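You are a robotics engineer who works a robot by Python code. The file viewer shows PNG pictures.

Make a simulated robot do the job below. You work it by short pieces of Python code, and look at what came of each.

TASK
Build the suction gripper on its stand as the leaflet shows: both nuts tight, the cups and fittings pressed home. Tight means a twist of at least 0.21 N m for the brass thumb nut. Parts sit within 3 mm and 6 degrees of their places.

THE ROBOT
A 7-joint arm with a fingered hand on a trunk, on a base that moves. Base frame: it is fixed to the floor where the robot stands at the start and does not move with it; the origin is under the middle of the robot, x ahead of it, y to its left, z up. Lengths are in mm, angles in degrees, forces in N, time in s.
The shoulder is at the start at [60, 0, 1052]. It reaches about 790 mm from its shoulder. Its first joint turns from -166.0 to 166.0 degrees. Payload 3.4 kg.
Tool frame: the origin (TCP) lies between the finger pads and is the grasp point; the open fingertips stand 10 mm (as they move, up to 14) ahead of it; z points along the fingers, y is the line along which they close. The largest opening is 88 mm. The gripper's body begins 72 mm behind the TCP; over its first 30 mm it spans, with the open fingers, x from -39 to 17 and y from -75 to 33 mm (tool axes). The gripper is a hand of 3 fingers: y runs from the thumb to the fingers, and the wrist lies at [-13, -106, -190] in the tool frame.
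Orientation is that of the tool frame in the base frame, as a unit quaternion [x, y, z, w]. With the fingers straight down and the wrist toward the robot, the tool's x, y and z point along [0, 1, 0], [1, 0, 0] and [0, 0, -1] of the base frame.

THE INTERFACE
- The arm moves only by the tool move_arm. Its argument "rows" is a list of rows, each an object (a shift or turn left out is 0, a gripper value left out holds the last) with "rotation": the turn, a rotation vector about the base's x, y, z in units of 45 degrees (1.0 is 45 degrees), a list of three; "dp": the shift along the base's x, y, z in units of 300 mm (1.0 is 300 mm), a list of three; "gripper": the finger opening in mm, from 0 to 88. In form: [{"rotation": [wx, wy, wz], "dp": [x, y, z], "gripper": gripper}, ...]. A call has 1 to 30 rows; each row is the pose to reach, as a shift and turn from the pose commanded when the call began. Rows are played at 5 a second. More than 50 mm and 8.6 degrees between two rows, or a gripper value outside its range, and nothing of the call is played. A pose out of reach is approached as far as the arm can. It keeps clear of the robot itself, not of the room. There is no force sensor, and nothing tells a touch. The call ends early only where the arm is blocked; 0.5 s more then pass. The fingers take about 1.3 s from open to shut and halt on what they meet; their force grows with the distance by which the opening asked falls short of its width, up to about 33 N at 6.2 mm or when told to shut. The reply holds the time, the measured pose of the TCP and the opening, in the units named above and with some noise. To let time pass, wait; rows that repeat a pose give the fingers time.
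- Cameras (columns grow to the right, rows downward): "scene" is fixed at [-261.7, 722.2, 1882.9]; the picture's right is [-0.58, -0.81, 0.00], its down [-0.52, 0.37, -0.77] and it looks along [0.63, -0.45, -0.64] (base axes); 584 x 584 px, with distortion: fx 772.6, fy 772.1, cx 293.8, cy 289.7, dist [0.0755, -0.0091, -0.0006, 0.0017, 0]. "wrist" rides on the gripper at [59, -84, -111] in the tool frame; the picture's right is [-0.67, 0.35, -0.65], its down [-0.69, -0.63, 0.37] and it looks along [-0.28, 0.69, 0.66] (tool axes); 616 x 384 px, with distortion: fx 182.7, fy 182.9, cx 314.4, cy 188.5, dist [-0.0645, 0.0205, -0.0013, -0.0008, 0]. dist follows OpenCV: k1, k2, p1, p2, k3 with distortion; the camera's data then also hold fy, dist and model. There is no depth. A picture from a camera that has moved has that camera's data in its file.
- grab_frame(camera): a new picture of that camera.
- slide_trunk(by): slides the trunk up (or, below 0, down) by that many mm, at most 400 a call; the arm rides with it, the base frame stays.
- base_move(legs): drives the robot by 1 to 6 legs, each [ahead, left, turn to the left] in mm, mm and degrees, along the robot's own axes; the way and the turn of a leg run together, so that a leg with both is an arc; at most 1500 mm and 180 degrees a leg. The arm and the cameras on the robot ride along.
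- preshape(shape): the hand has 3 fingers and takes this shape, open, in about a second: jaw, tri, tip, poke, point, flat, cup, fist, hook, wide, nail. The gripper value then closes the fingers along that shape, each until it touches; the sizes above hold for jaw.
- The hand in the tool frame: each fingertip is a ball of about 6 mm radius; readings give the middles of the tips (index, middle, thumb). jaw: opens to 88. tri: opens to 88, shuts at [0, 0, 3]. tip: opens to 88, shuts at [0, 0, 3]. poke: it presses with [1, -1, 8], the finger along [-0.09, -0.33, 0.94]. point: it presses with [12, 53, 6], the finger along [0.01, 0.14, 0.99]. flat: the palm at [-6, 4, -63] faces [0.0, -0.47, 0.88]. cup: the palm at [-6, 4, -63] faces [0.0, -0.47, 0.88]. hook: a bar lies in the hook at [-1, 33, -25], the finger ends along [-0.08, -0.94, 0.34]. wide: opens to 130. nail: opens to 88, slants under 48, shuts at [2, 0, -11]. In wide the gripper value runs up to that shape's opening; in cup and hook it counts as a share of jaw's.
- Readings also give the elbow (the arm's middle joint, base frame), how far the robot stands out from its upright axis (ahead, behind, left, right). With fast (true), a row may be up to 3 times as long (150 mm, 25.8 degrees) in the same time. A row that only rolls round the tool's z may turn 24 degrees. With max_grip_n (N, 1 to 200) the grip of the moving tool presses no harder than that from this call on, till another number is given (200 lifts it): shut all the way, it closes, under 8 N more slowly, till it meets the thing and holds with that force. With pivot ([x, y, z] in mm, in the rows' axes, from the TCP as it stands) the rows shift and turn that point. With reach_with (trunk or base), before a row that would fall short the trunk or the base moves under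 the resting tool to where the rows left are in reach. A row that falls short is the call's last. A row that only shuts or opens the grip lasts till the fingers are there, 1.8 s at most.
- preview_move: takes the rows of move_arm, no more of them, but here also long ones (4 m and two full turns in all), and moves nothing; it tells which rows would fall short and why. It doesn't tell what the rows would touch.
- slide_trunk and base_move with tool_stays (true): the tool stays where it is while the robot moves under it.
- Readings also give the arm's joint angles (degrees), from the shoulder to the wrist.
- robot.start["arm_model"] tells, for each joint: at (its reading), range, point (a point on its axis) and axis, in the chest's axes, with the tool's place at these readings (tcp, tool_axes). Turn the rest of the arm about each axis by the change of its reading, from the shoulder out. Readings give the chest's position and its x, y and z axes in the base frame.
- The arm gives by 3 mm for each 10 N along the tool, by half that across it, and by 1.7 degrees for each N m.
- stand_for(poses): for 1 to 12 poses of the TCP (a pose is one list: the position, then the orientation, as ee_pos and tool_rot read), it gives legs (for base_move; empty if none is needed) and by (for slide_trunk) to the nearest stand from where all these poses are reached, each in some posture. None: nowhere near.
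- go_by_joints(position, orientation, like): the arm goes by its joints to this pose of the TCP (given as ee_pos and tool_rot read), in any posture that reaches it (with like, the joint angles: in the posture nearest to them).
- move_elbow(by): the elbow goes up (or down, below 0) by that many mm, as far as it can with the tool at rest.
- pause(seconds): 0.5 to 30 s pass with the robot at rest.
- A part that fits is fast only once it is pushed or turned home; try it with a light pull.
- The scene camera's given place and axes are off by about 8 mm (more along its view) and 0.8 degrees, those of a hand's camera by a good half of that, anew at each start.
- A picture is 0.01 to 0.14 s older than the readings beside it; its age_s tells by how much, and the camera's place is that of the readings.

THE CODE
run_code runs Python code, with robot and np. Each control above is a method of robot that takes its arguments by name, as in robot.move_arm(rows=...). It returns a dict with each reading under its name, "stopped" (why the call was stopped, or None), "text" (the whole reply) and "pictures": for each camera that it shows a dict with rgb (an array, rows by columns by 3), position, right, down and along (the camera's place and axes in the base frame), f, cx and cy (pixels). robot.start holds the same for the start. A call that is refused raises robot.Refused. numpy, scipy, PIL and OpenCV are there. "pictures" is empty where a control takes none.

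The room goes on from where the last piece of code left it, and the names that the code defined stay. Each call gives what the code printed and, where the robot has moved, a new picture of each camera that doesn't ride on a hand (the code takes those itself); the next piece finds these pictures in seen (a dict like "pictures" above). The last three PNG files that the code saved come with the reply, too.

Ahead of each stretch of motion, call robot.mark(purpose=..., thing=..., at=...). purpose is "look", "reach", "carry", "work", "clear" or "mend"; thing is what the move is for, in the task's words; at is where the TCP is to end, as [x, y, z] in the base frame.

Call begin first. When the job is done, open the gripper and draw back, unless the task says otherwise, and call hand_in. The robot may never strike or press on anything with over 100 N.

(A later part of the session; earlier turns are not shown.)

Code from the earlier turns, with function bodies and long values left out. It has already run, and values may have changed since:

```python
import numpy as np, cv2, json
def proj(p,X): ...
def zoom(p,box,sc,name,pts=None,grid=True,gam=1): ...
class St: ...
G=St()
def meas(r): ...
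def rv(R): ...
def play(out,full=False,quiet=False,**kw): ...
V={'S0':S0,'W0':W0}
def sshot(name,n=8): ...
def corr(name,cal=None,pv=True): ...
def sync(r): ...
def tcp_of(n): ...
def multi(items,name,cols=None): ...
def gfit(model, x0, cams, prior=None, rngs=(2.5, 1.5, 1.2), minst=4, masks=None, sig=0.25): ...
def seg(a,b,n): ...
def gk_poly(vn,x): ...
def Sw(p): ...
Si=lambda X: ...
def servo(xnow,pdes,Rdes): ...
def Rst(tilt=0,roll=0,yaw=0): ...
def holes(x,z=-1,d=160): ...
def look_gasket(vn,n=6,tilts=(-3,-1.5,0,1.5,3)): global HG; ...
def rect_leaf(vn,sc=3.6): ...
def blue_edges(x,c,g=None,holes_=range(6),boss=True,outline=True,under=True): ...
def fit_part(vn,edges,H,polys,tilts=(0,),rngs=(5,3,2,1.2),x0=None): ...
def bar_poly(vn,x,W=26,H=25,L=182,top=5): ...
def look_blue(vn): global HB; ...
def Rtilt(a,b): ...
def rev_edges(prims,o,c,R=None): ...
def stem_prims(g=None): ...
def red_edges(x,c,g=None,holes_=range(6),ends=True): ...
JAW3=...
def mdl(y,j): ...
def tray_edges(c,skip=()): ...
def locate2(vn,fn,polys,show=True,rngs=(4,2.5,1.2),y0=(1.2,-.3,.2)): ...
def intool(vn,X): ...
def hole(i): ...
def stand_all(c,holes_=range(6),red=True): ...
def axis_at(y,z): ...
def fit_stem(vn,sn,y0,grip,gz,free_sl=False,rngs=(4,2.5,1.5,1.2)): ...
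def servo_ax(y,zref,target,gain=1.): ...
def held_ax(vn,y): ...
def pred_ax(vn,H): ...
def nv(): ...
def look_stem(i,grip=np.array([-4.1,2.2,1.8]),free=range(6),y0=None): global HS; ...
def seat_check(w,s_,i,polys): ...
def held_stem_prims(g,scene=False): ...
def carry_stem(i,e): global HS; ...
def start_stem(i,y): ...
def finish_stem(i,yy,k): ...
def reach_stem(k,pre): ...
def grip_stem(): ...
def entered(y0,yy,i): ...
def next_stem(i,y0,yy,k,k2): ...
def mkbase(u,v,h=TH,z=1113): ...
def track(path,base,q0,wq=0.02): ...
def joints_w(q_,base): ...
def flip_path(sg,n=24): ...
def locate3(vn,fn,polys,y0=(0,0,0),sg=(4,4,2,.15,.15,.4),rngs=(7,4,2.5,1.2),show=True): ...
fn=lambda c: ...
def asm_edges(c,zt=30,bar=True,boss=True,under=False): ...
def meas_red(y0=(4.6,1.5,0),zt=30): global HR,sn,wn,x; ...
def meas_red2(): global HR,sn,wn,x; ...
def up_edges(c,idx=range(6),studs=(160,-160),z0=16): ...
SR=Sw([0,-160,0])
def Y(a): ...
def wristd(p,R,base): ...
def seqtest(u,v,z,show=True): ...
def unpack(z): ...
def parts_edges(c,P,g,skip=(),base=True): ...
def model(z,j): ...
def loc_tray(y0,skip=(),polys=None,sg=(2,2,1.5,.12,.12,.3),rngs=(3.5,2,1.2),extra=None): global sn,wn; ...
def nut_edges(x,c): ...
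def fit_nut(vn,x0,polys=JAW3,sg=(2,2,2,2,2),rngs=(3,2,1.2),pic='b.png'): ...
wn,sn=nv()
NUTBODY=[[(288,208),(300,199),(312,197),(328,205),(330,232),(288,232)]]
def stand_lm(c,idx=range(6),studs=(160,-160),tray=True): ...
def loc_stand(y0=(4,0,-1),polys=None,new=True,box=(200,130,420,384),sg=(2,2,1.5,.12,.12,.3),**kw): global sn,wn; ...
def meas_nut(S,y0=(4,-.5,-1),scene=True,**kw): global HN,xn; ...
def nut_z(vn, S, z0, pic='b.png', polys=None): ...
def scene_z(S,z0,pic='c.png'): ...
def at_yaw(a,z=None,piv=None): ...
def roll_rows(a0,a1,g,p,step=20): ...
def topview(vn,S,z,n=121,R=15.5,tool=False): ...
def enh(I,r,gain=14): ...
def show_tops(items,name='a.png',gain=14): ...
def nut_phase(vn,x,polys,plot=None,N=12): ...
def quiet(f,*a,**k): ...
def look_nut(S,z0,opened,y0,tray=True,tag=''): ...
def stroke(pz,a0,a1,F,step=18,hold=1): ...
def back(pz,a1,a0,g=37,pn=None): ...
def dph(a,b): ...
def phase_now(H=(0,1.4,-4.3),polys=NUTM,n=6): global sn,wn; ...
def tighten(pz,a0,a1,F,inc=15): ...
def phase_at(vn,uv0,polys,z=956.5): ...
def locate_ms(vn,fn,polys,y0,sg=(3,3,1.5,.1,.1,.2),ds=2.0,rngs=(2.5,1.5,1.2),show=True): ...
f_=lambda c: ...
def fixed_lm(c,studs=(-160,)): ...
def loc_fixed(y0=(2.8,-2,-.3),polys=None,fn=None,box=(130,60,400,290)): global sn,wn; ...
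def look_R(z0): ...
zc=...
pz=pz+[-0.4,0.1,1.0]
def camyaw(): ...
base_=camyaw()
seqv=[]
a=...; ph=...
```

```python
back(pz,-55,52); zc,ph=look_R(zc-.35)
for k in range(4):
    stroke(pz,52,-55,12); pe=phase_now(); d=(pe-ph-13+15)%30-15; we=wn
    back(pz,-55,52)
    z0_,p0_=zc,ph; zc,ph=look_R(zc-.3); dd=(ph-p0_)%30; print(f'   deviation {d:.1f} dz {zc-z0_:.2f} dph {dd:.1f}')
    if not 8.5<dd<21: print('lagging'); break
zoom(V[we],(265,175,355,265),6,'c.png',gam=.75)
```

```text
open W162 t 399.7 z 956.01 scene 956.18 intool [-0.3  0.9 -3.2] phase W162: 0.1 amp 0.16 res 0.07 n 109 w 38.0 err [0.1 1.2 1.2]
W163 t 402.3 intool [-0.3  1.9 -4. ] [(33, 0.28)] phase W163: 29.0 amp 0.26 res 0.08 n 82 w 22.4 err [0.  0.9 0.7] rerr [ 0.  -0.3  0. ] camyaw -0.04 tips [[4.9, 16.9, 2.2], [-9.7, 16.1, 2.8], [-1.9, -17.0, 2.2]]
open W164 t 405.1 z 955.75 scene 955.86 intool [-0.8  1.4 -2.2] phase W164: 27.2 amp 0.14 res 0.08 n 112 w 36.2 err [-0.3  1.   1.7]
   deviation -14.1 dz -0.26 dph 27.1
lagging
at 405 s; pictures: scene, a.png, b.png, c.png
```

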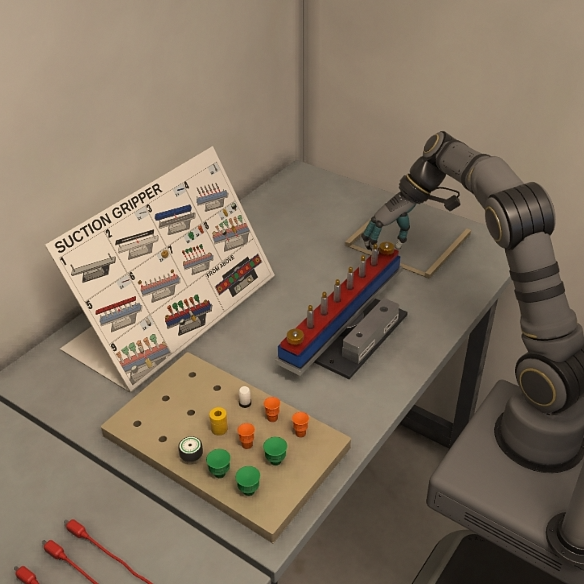

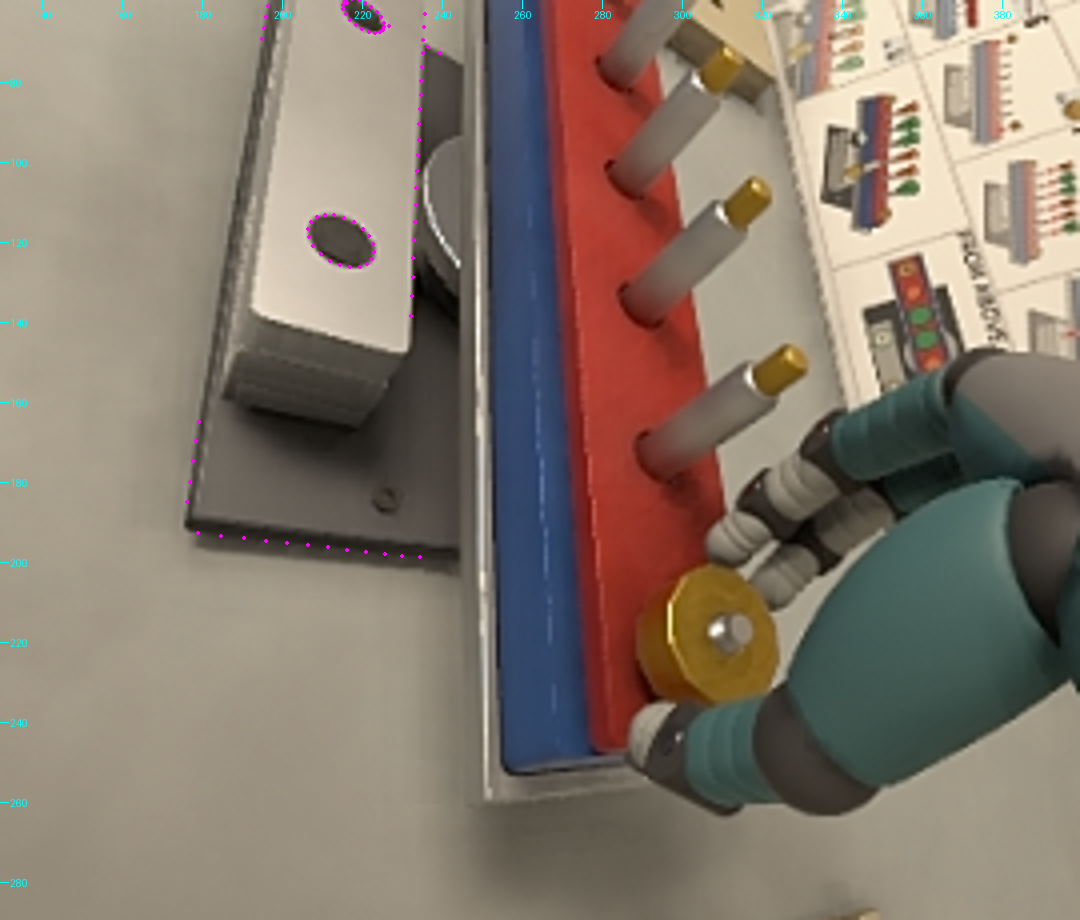

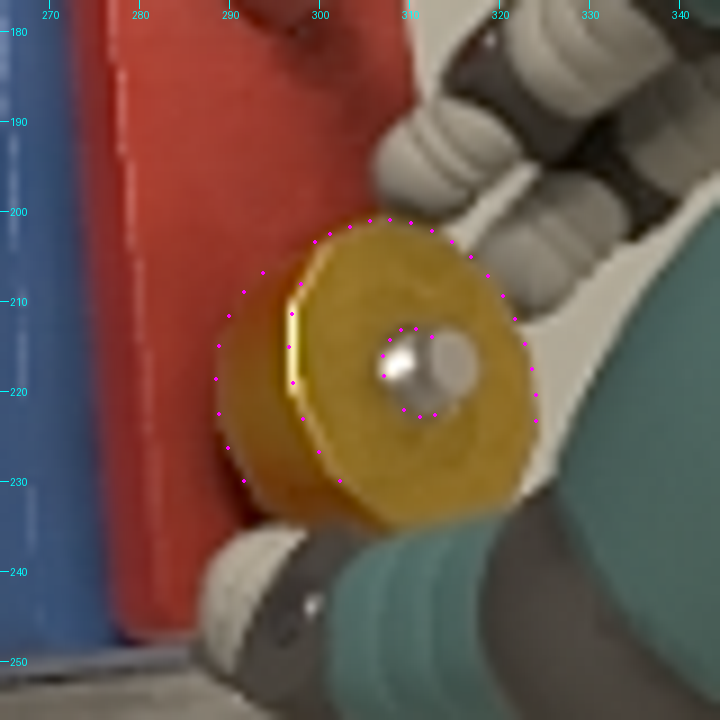

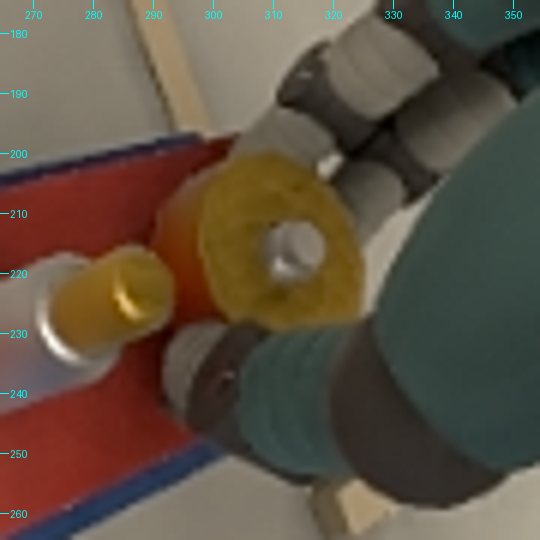

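```python
pz=pz+[0,0,-1.3]
play([(pz,Y(52),30),(pz,Y(52),0),(pz,Y(52),0),(pz,Y(52),0)],quiet=True,max_grip_n=30)
ph=phase_now(); a=52; base_=camyaw(); seqv=[wn]
for b in (40,30,20,11):
    play(roll_rows(a,b,0,pz,6),quiet=True); a=b
    ph=phase_now(); seqv.append(wn); tips=np.array(G.last['fingertips'])
    if camyaw()-base_>0.62 or G.last['width']<14.5 or abs(tips[2,0])>6.8: break
multi([(V[k],(265,175,355,265),4,None,.75) for k in seqv],'a.png',3)
```

```text
W165 t 406.6 intool [-2.8  1.4 -4.5] [(31, 0.22)] phase W165: 19.1 amp 0.01 res 0.11 n 75 w 21.7 err [-3.8  1.   1.1] rerr [ 0.1 -0.   0.1] camyaw 0.09 tips [[1.7, 16.9, 3.4], [-9.0, 16.2, 2.5], [0.4, -17.3, 1.5]]
W166 t 407.6 intool [-1.6  1.9 -3.9] [(24, 0.32)] phase W166: 20.4 amp 0.36 res 0.07 n 42 w 18.2 err [-3.7  2.   3.7] rerr [0.1 0.1 0.3] camyaw 0.13 tips [[3.2, 12.0, 1.9], [-10.2, 13.6, 1.4], [1.8, -12.6, 0.7]]
W167 t 416.3 intool [-0.4  1.7 -4.1] [(22, 0.41)] phase W167: 16.5 amp 0.81 res 0.10 n 34 w 1.7 err [-0.1  8.  10.3] rerr [ 0.3 -0.9 -0. ] camyaw 0.03 tips [[3.3, -9.2, -2.7], [-10.1, 5.6, 3.0], [13.1, 18.5, -12.0]]
at 421 s; pictures: scene, a.png
```

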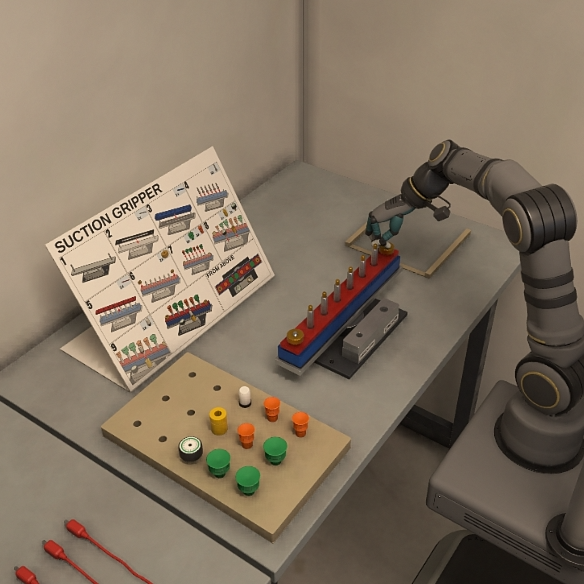

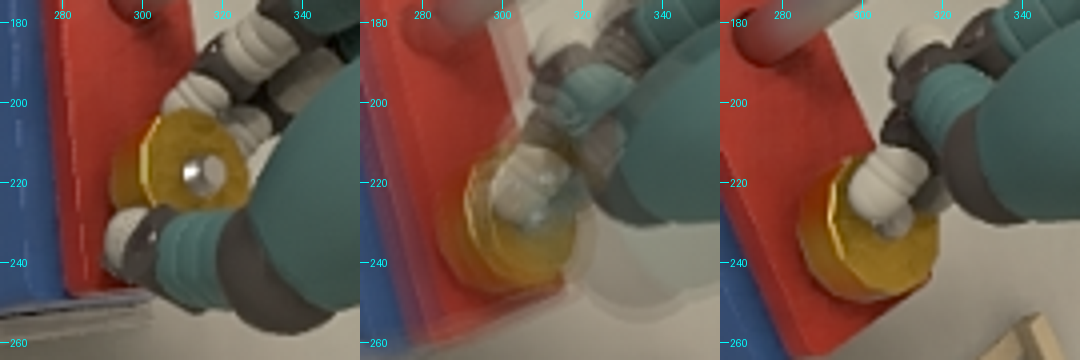

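```python
robot.mark(purpose='mend',thing='brass thumb nut',at=list(pz))
up=pz+[0,3,24]
play([(pz+[0,4,10],Y(30),0),(up,Y(30),0),(up,Y(30),40),(pz+[0,0,22],Y(37),40),(pz+[0,0,16],Y(44),40)],max_grip_n=12,full=True)
zc,ph=look_R(955.8)
```

```text
t 424.5 pos [ 676.1 -143.1  967.8] err [-1.7 -0.5  0.8] rerr [-0.06, 0.25, -0.36] w 39.2 stop None
  J [14.5, 21.0, -27.6, 87.1, 48.1, 75.8, -97.0] elb [355.1, -125.1, 1211.0] base [179.8, -140.1, 19.9] chest [175.7, -143.5, 976.5] tips [[4.7, 26.4, 3.6], [-9.0, 25.4, 3.8], [-0.4, -26.4, 2.0]]
open W168 t 424.5 z 955.78 scene 955.82 intool [-0.6  1.9 12.1] phase W168: 29.8 amp 0.12 res 0.07 n 110 w 39.2 err [-1.7 -0.5  0.8]
at 424 s; pictures: scene, a.png, b.png
```

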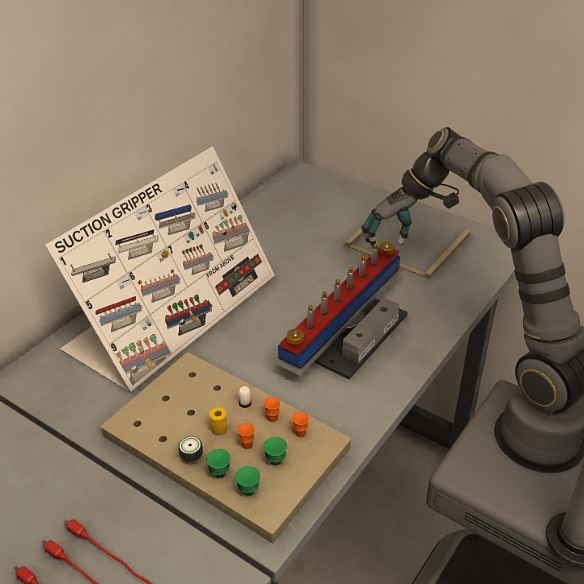

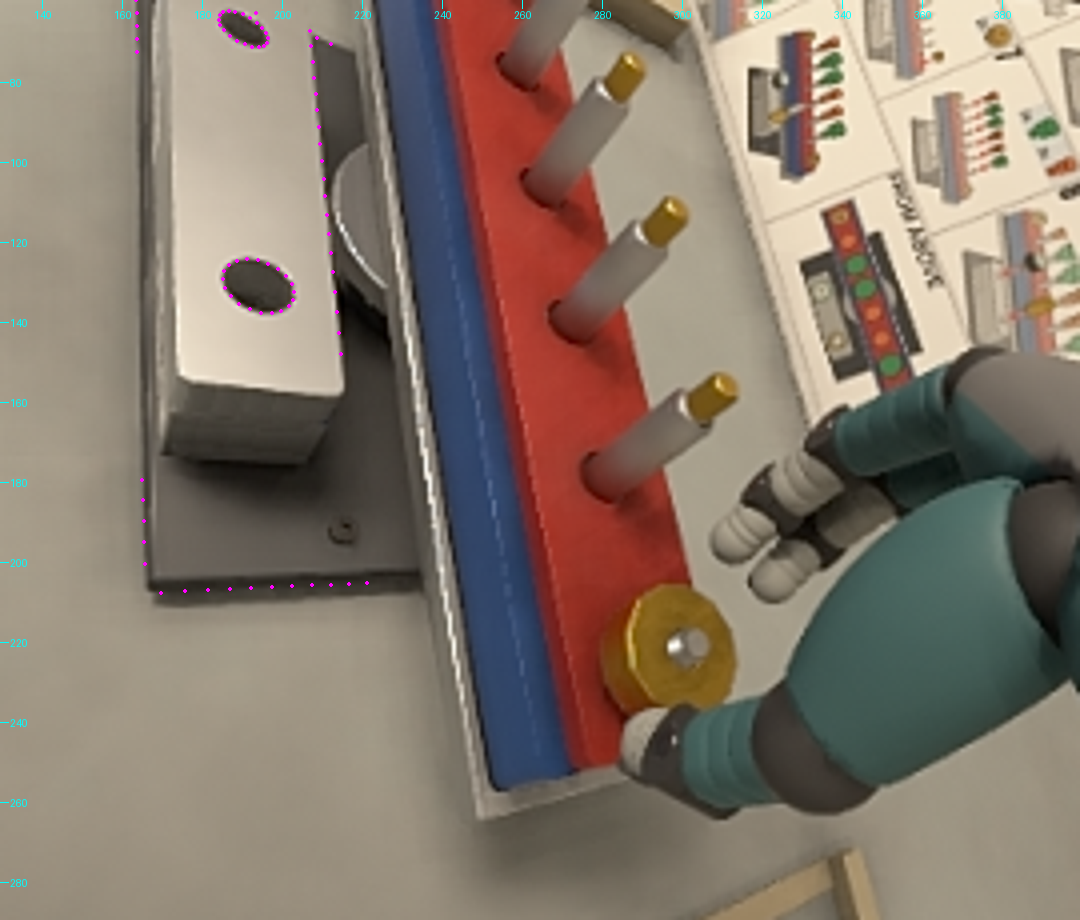

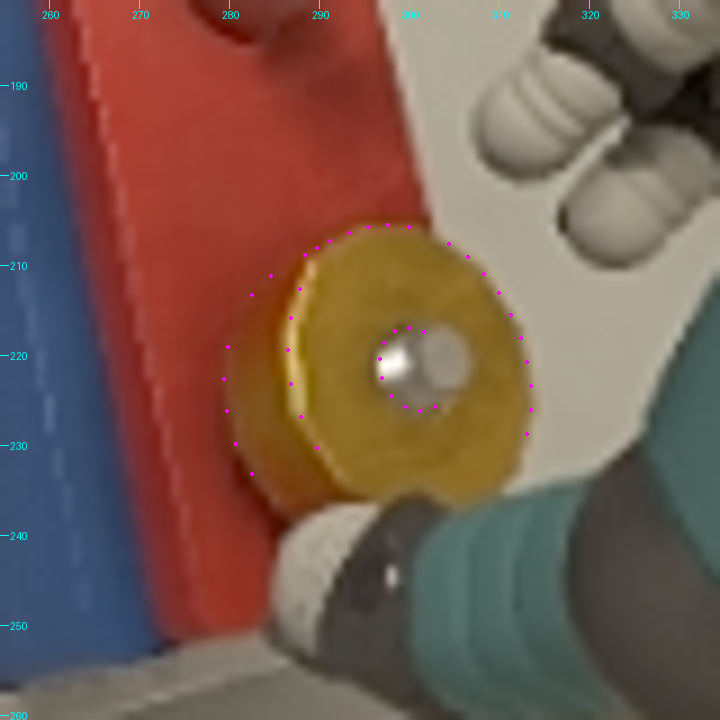

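```python
R=Y(44); tp,tR=tcp_of(wn)
pz=G.p+(np.array([SR[0],SR[1],955.8])-R@np.array([-1.0,1.5,-4.9])-tp); print(pz)
robot.mark(purpose='work',thing='brass thumb nut',at=list(pz))
play([(pz+[0,0,7],R,40),(pz+[0,0,1],R,38),(pz,R,36),(pz,R,36)],quiet=True)
zc,ph=look_R(955.8); print('yaw by landmarks',rv(tcp_of(wn)[1]@G.R.T))
play([(pz,R,0),(pz,R,0)],quiet=True,max_grip_n=12)
play([(pz,R,0),(pz,R,0)],quiet=True,max_grip_n=20)
def state_R():
    ph=phase_now(n=4); y=quiet(locate_ms,wn,fixed_lm,list(JAW3)+NUTBODY,(2,-2,-.3),sg=(3,3,1.5,.2,.2,.3),ds=1.5)
    print('    landmarks: tcp-cmd',np.round(tcp_of(wn)[0]-G.p,1),'rot',np.round(rv(tcp_of(wn)[1]@G.R.T),2),'stud in tool',np.round(intool(wn,[SR[0],SR[1],955.8]),1),int(gfit.ok[0].sum()))
    return ph
ph=state_R(); seqv=[wn]; a=44
zoom(V[wn],(265,175,355,265),6,'c.png',gam=.75)
```

```text
[ 677.6 -141.8  950. ]
open W169 t 425.3 z 955.62 scene 955.78 intool [-1.8  1.3 -4.4] phase W169: 27.4 amp 0.19 res 0.08 n 92 w 36.7 err [-2.4  1.   1.5]
yaw by landmarks [-0.   0.2 -0.4]
W170 t 428.4 intool [ 0.   2.1 -3.3] [(25, 0.26)] phase W170: 14.6 amp 0.21 res 0.12 n 57 w 9.2 err [-1.   2.8  4.6] rerr [0.1 0.1 0.3] camyaw 0.05 tips [[5.1, 9.9, 4.0], [-9.8, 10.0, 3.5], [6.8, -13.9, 1.5]]
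    landmarks: tcp-cmd [0.8 1.2 4.2] rot [0.1 0.1 0. ] stud in tool [-2.1 -1.3 -1.6] 93
at 432 s; pictures: scene, a.png, b.png, c.png
```

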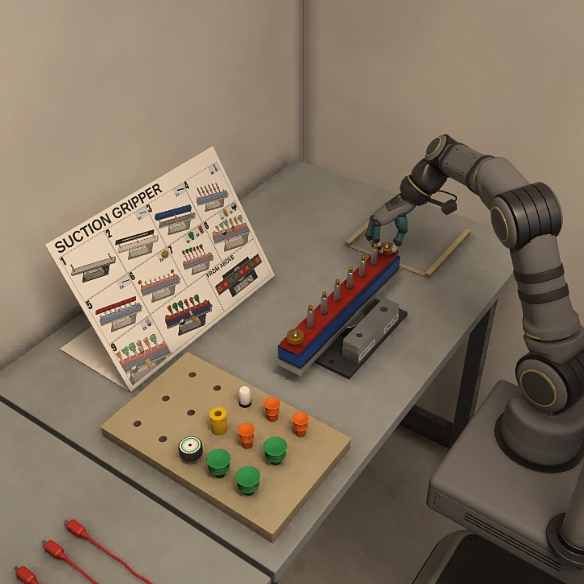

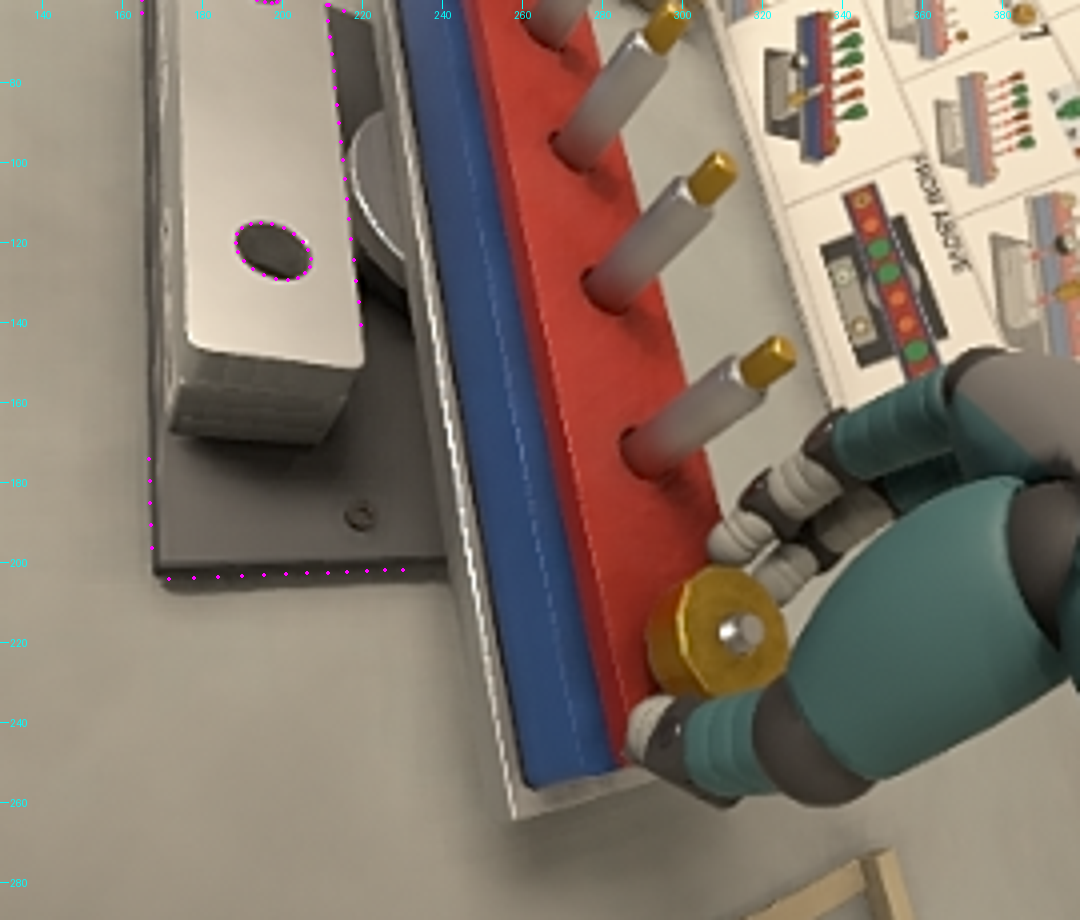

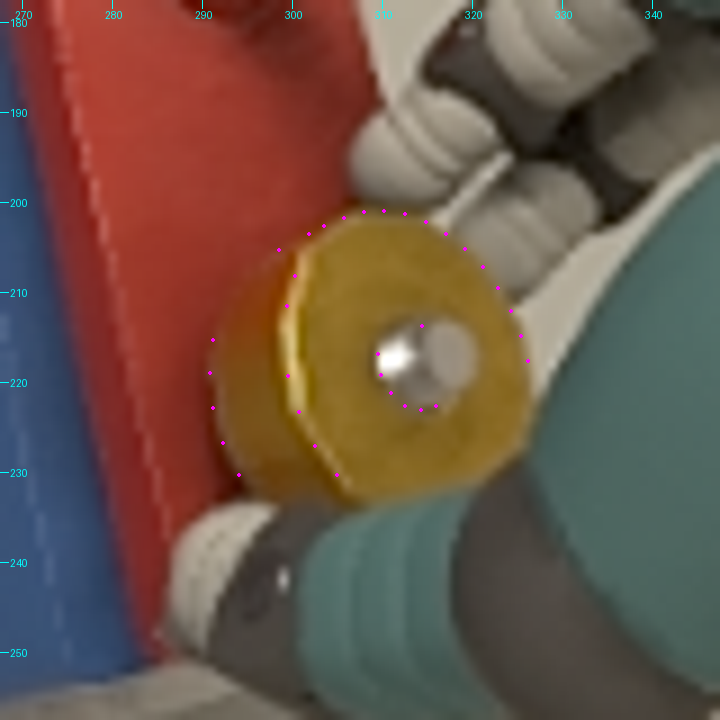

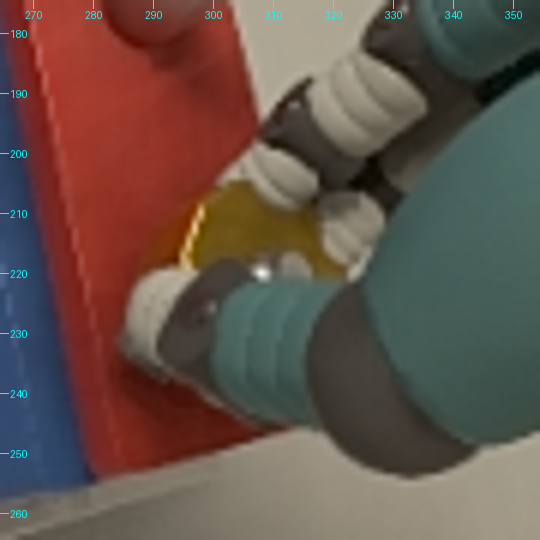

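```python
robot.mark(purpose='mend',thing='brass thumb nut',at=list(pz+[0,0,2.5]))
pz=pz+[-0.3,0,2.6]; R=Y(44)
play([(pz+[0,0,1],R,20),(pz+[0,0,1],R,37),(pz,R,37),(pz,R,37)],quiet=True,max_grip_n=12)
zc,ph=look_R(955.8); print('rot by landmarks',rv(tcp_of(wn)[1]@G.R.T),'tcp z',tcp_of(wn)[0][2], G.last['fingertips'])
```

```text
open W171 t 434.3 z 955.52 scene 955.71 intool [-1.4  1.2 -2.5] phase W171: 27.8 amp 0.22 res 0.07 n 93 w 36.6 err [-1.2  0.6  1.3]
rot by landmarks [ 0.1 -0.   0. ] tcp z 953.0558034327032 [[5.3, 24.3, 3.5], [-9.2, 24.1, 3.5], [-0.2, -24.4, 2.6]]
at 434 s; pictures: scene, a.png, b.png
```

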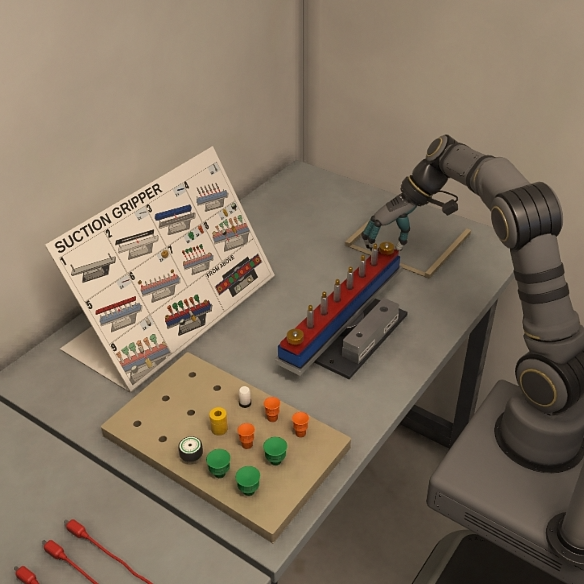

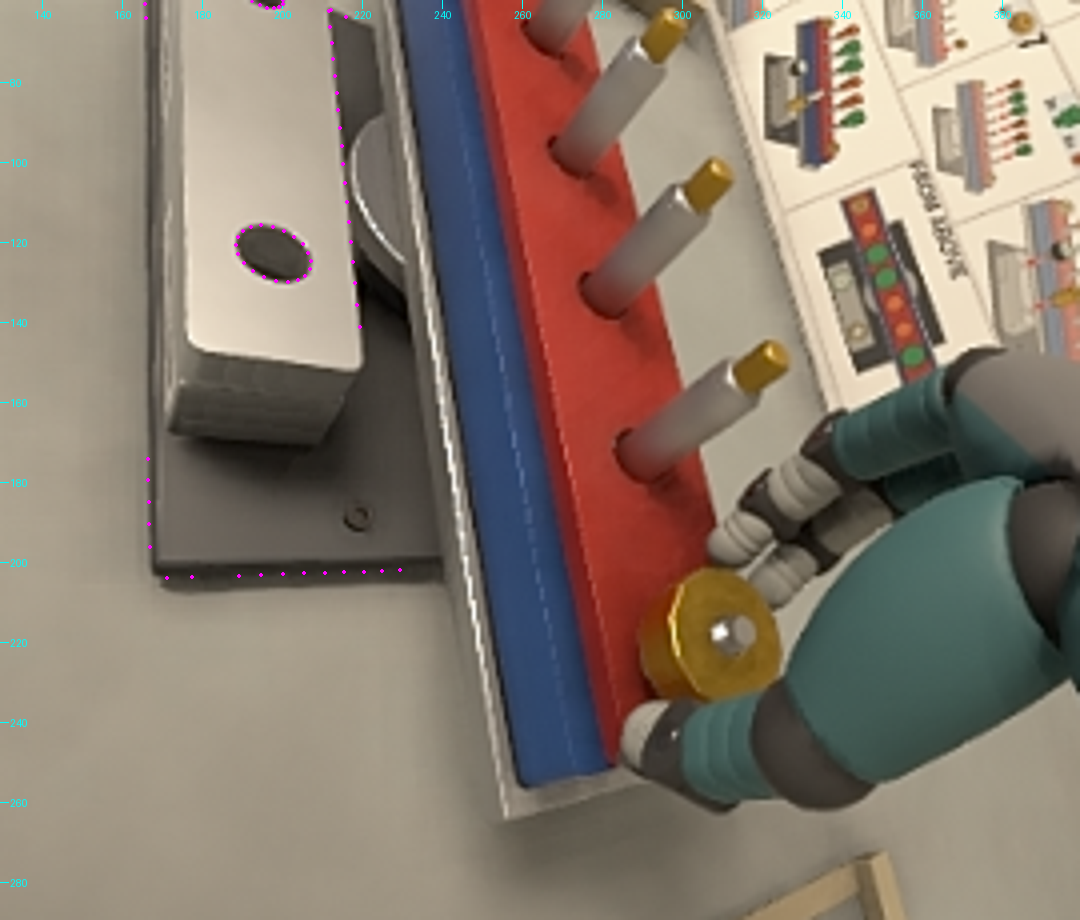

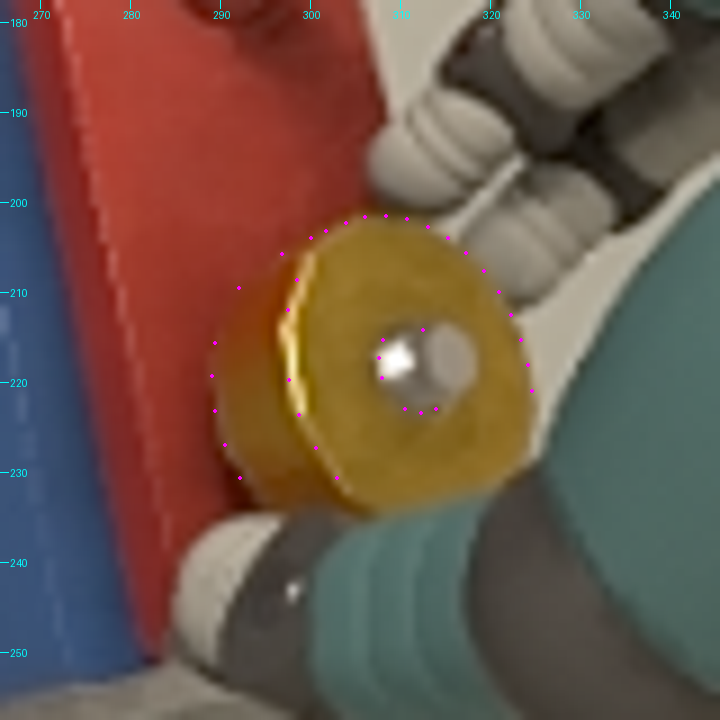

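```python
robot.mark(purpose='work',thing='brass thumb nut',at=list(pz))
play([(pz,R,0),(pz,R,0)],quiet=True,max_grip_n=12)
ph=state_R(); seqv=[wn]
if G.last['width']>19.5:
    play([(pz,R,0),(pz,R,0)],quiet=True,max_grip_n=20)
    ph=state_R(); seqv.append(wn)
multi([(V[k],(265,175,355,265),5,None,.75) for k in seqv],'a.png',3)
```

```text
W172 t 435.7 intool [-0.2  1.6 -4.1] [(23, 0.39)] phase W172: 13.7 amp 0.16 res 0.09 n 55 w 11.6 err [-0.3  2.1  3.1] rerr [-0.  -0.1 -0.1] camyaw 0.02 tips [[5.5, 10.3, 5.4], [-9.7, 11.3, 4.1], [3.9, -19.3, 2.7]]
    landmarks: tcp-cmd [0.2 0.9 3.6] rot [ 0.1 -0.1  0. ] stud in tool [-2.7 -0.6  0.4] 96
at 439 s; pictures: scene, a.png
```

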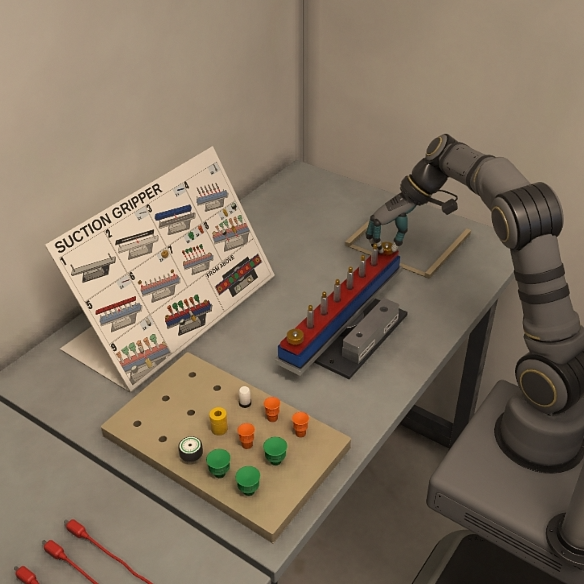

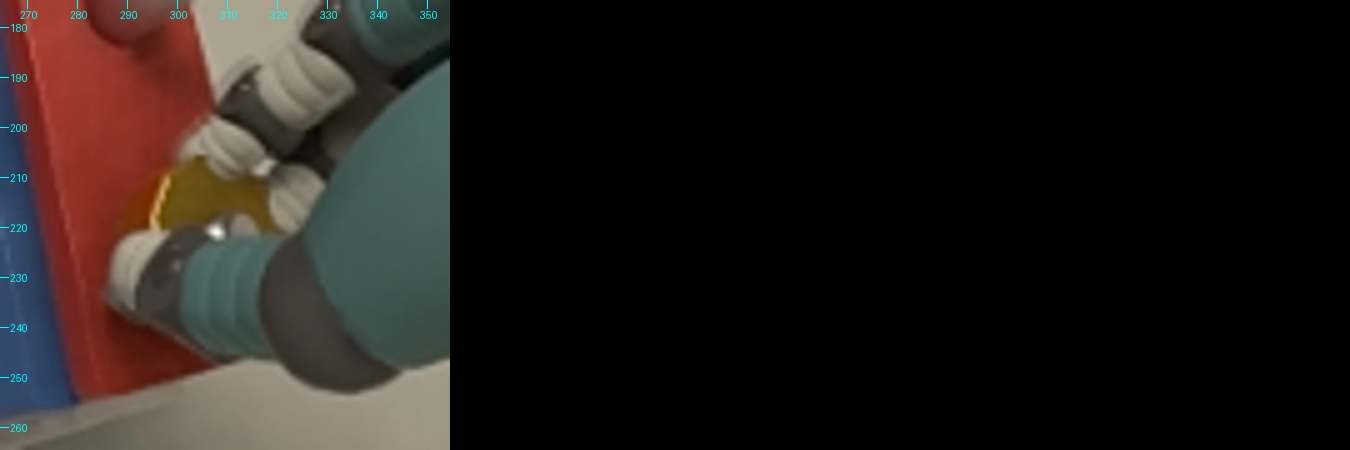

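```python
sshot('Sx')
fr=[robot.grab_frame(camera='wrist') for _ in range(4)]
print([f.get('t') for f in fr], fr[0].keys()); print(fr[-1]['text'])
multi([(V['Sx'],(362,212,412,262),9,None,.7),(V['S171'],(362,212,412,262),9,None,.7),(V['S129'],(362,212,412,262),9,None,.7)]+[(f['pictures']['wrist'],(275,185,345,255),6.4,None,.75) for f in fr[:3]],'a.png',3)
```

```text
[None, None, None, None] dict_keys(['stopped', 'text', 'taken', 'pictures'])
taken
at 451 s; pictures: a.png
```

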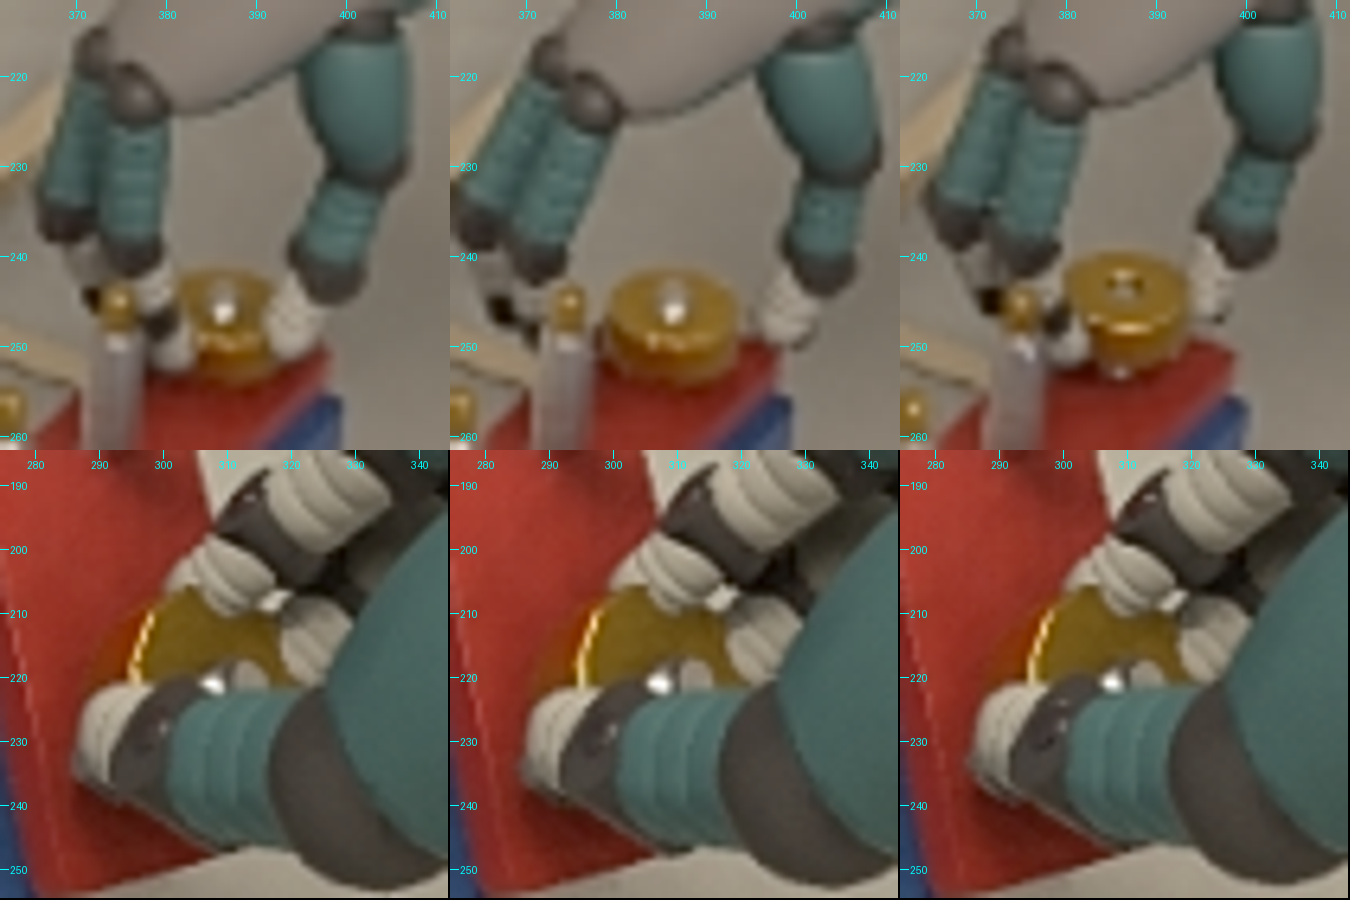

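```python
robot.mark(purpose='mend',thing='brass thumb nut',at=list(pz))
pz=pz+[0,0,-0.6]
play([(pz+[0,0,2],R,20),(pz+[0,0,2],R,36),(pz,R,36),(pz,R,36)],quiet=True,max_grip_n=25)
zc,ph=look_R(955.8); print('rot by landmarks',rv(tcp_of(wn)[1]@G.R.T),'tcp z',tcp_of(wn)[0][2], G.last['fingertips'])
robot.mark(purpose='work',thing='brass thumb nut',at=list(pz))
play([(pz,R,26),(pz,R,20),(pz,R,20)],quiet=True)
ph=state_R(); seqv=[wn]
multi([(V[k],(265,175,355,265),5,None,.75) for k in seqv],'a.png',1)
```

```text
open W173 t 453.8 z 956.08 scene 955.76 intool [-2.   1.1 -3. ] phase W173: 29.2 amp 0.18 res 0.08 n 98 w 35.2 err [-0.9  0.7  1.1]
rot by landmarks [-0.1 -0.  -0. ] tcp z 953.0466031776149 [[5.1, 23.7, 4.5], [-9.0, 24.0, 4.5], [-0.1, -25.2, 2.6]]
t: 455.6
ee_pos: [677.0, -139.2, 963.9]
tool_rot: [0.227, 0.974, 0.003, 0.005]
width: 15.3
shape: jaw
fingertips: [[5.4, 6.2, 0.4], [-8.8, 13.1, 2.9], [2.8, -5.0, 0.2]]
joint angles: [14.6, 20.6, -27.0, 88.4, 48.6, 74.5, -98.1]
elbow: [351.6, -126.8, 1211.8]
joints allow a turn about the tool's z of: [60.0, -60.0]
trunk travel left (down, up): [-451.0, 139.0]
robot x, y, heading: [179.8, -140.1, 19.9]
stands out: [515.0, 261.0, 281.0, 308.0]
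chest position: [177.2, -142.5, 977.6]
chest axes: [[0.9399, 0.3415, 0.0009], [-0.3415, 0.9399, -0.0004], [-0.001, 0.0001, 1.0]]
stopped in row 3: the arm was blocked; the commanded pose is now the measured one
t 455.6 pos [ 677.  -139.2  963.9] err [-0.3  2.6 11.9] rerr [0.21, -0.64, -0.14] w 15.3 stop stopped in row 3: the arm was blocked; the commanded pose is now the measured one
W174 t 455.6 intool [ 1.7  0.8 -5.3] [(27, 0.37)] phase W174: 19.1 amp 0.53 res 0.21 n 77 w 15.3 err [-0.3  2.6 11.9] rerr [ 0.2 -0.6 -0.1] camyaw -0.12 tips [[5.4, 6.2, 0.4], [-8.8, 13.1, 2.9], [2.8, -5.0, 0.2]]
    landmarks: tcp-cmd [ 0.8 -0.2 12.3] rot [ 0.1 -0.7 -0.2] stud in tool [-1.6  0.1  8.5] 91
at 459 s; pictures: scene, b.png, a.png
```

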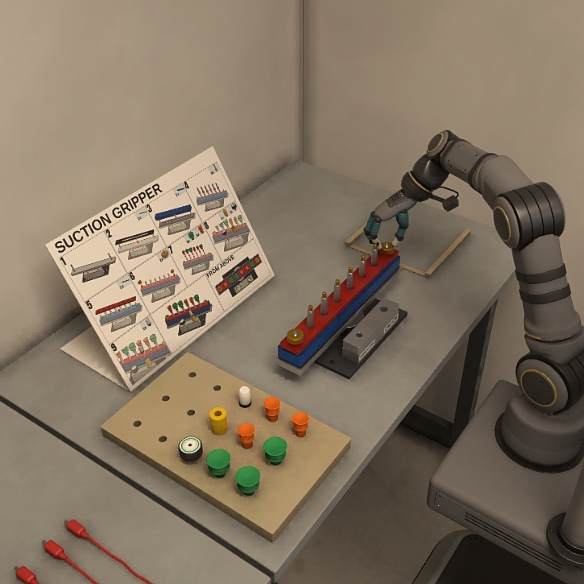

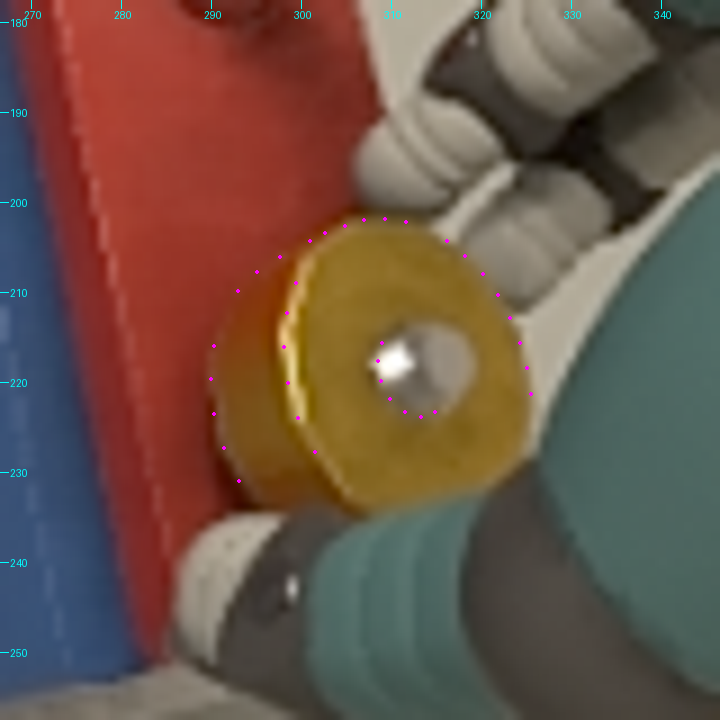

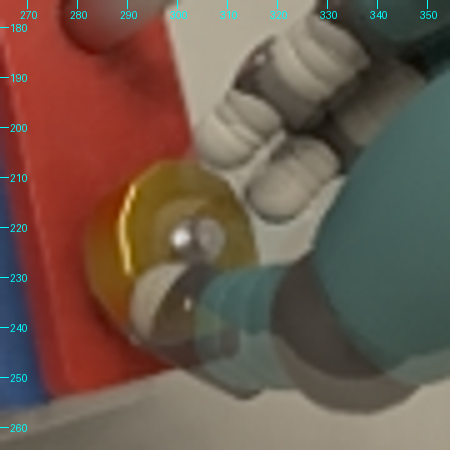

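```python
r=robot.pause(seconds=0.5); sync(r); print(r['ee_pos'],r['width'],r['fingertips'])
robot.mark(purpose='mend',thing='brass thumb nut',at=list(pz))
p=G.p+[0,0,4]
play([(p,Y(44),37),(p,Y(36),38)]+roll_rows(36,14,38,p,12),max_grip_n=5,full=True)
zc,ph=look_R(955.8); print('rot by landmarks',rv(tcp_of(wn)[1]@G.R.T),'tcp',tcp_of(wn)[0], G.p)
c=corr(wn); sshot(sn); cs=corr(sn); tp,tR=tcp_of(wn); tips=np.array(G.last['fingertips'])
X=tp+(tips-[0.3,-1.6,0])@tR.T
multi([(c,(270,170,350,270),6,proj(c,X),.75),(cs,(357,205,417,265),10,proj(cs,X),.7)],'c.png',2)
```

```text
[677.4, -139.3, 963.7] 22.4 [[5.4, 15.7, 3.3], [-10.2, 15.1, 2.9], [-0.1, -17.3, 2.2]]
t 465.6 pos [ 678.9 -140.8  966.7] err [ 1.5 -1.5 -1. ] rerr [0.09, -0.31, -0.26] w 38.2 stop None
  J [5.9, 9.0, -30.0, 102.2, 42.1, 50.9, -70.2] elb [307.5, -120.4, 1232.8] base [179.8, -140.1, 19.9] chest [177.6, -142.5, 977.8] tips [[5.6, 24.9, 3.4], [-10.3, 25.3, 2.9], [-0.1, -25.0, 1.7]]
open W175 t 465.6 z 956.14 scene 955.75 intool [-1.7  0.1 10.2] phase W175: 0.6 amp 0.14 res 0.06 n 95 w 38.2 err [ 1.5 -1.5 -1. ]
rot by landmarks [ 0.2 -0.2 -0.1] tcp [ 678.6 -141.3  966.4] [ 677.4 -139.3  967.7]
at 466 s; pictures: scene, a.png, b.png, c.png
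```

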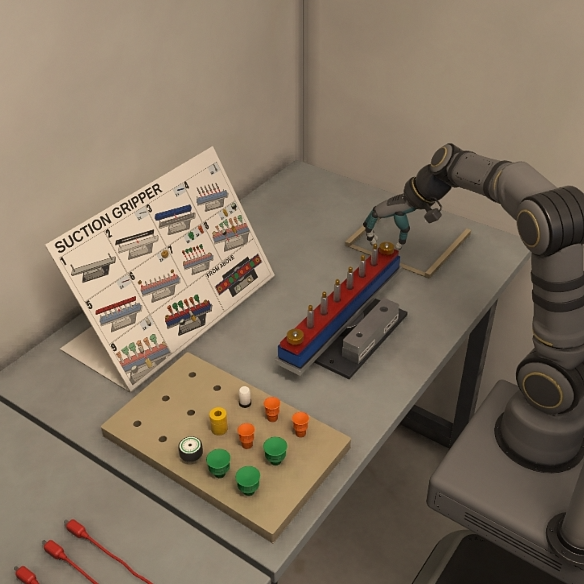

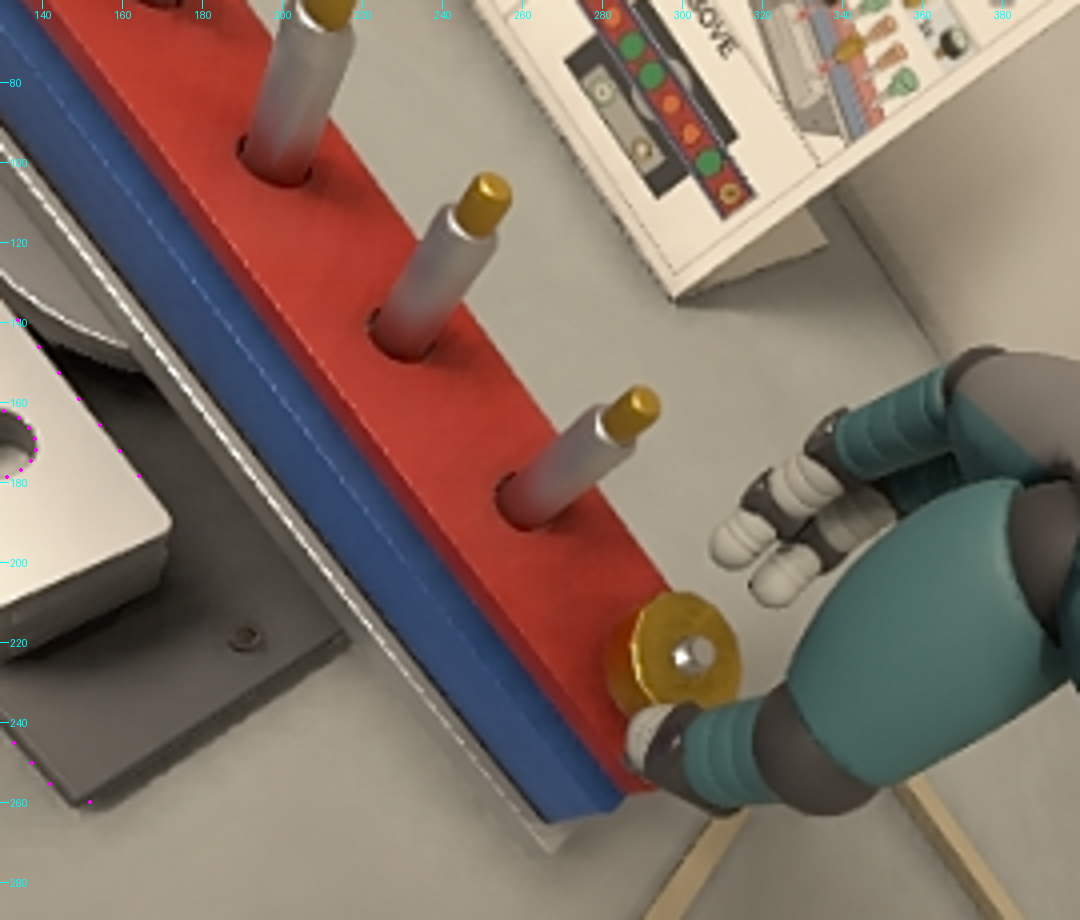

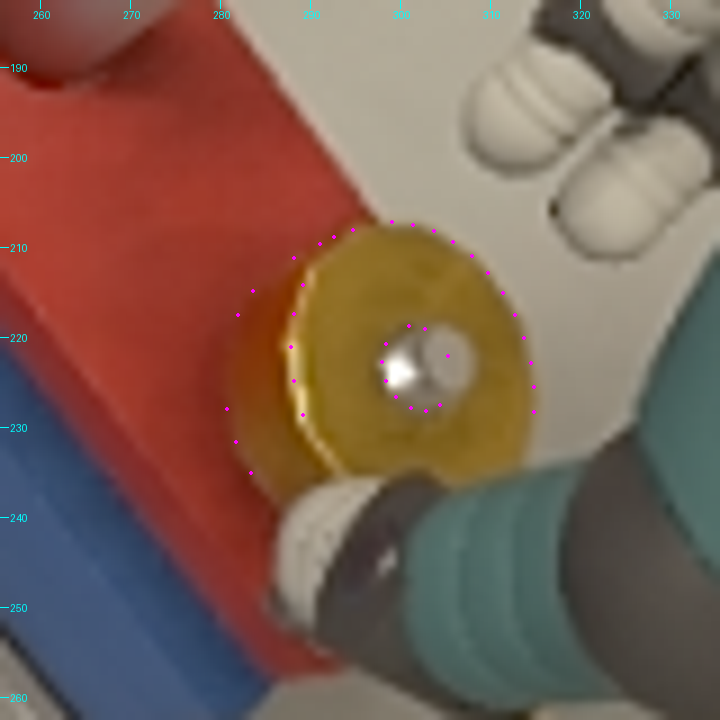

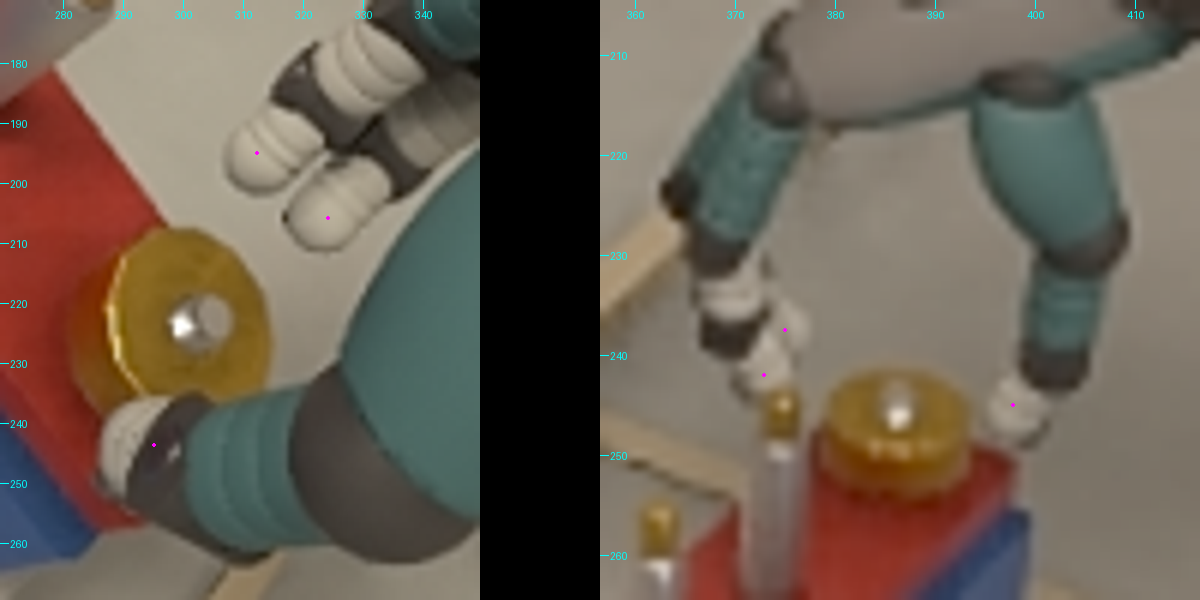

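```python
R=Y(14); tp,tR=tcp_of(wn)
pz=G.p+(np.array([SR[0],SR[1],955.9])-R@np.array([-1.2,1.5,-3.6])-tp); print(pz)
robot.mark(purpose='work',thing='brass thumb nut',at=list(pz))
play([(pz+[0,0,6],R,38),(pz+[0,0,1],R,35),(pz,R,32),(pz,R,32)],quiet=True)
zc,ph=look_R(955.8); print('rot by landmarks',rv(tcp_of(wn)[1]@G.R.T),'tcp z',tcp_of(wn)[0][2], G.last['fingertips'])
z_open=meas(G.last)[0][2]; seqv=[]
for F in (5,9,13):
    r=play([(pz,R,0),(pz,R,0)],quiet=True,max_grip_n=F); print('F',F)
    if r['stopped']: sync(r); break
    ph=state_R(); seqv.append(wn)
    if meas(r)[0][2]-z_open>1.8 or r['width']<18: break
multi([(V[k],(265,175,355,265),5,None,.75) for k in seqv],'a.png',3)
```

```text
[ 676.6 -140.5  953.6]
open W176 t 466.8 z 956.22 scene 955.88 intool [-2.   2.1 -3.7] phase W176: 29.2 amp 0.20 res 0.08 n 105 w 31.4 err [-0.3 -0.9 -1.2]
rot by landmarks [ 0.  -0.4 -0.1] tcp z 952.4751609390826 [[5.4, 21.8, 1.7], [-10.0, 21.1, 3.6], [0.7, -22.0, 2.4]]
F 5
W177 t 468.0 intool [ 1.7  1.  -2.2] [(33, 0.21)] phase W177: 9.7 amp 0.13 res 0.11 n 92 w 10.2 err [ 2.  -3.3  1.1] rerr [-0.  -0.5 -0.4] camyaw -0.15 tips [[4.8, 15.0, 4.2], [-9.3, 10.6, 4.3], [-0.2, -15.9, 3.1]]
    landmarks: tcp-cmd [ 1.5 -6.1  5.4] rot [-0.1 -1.1 -0.2] stud in tool [2.4 3.5 3.2] 65
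at 471 s; pictures: scene, b.png, a.png
```

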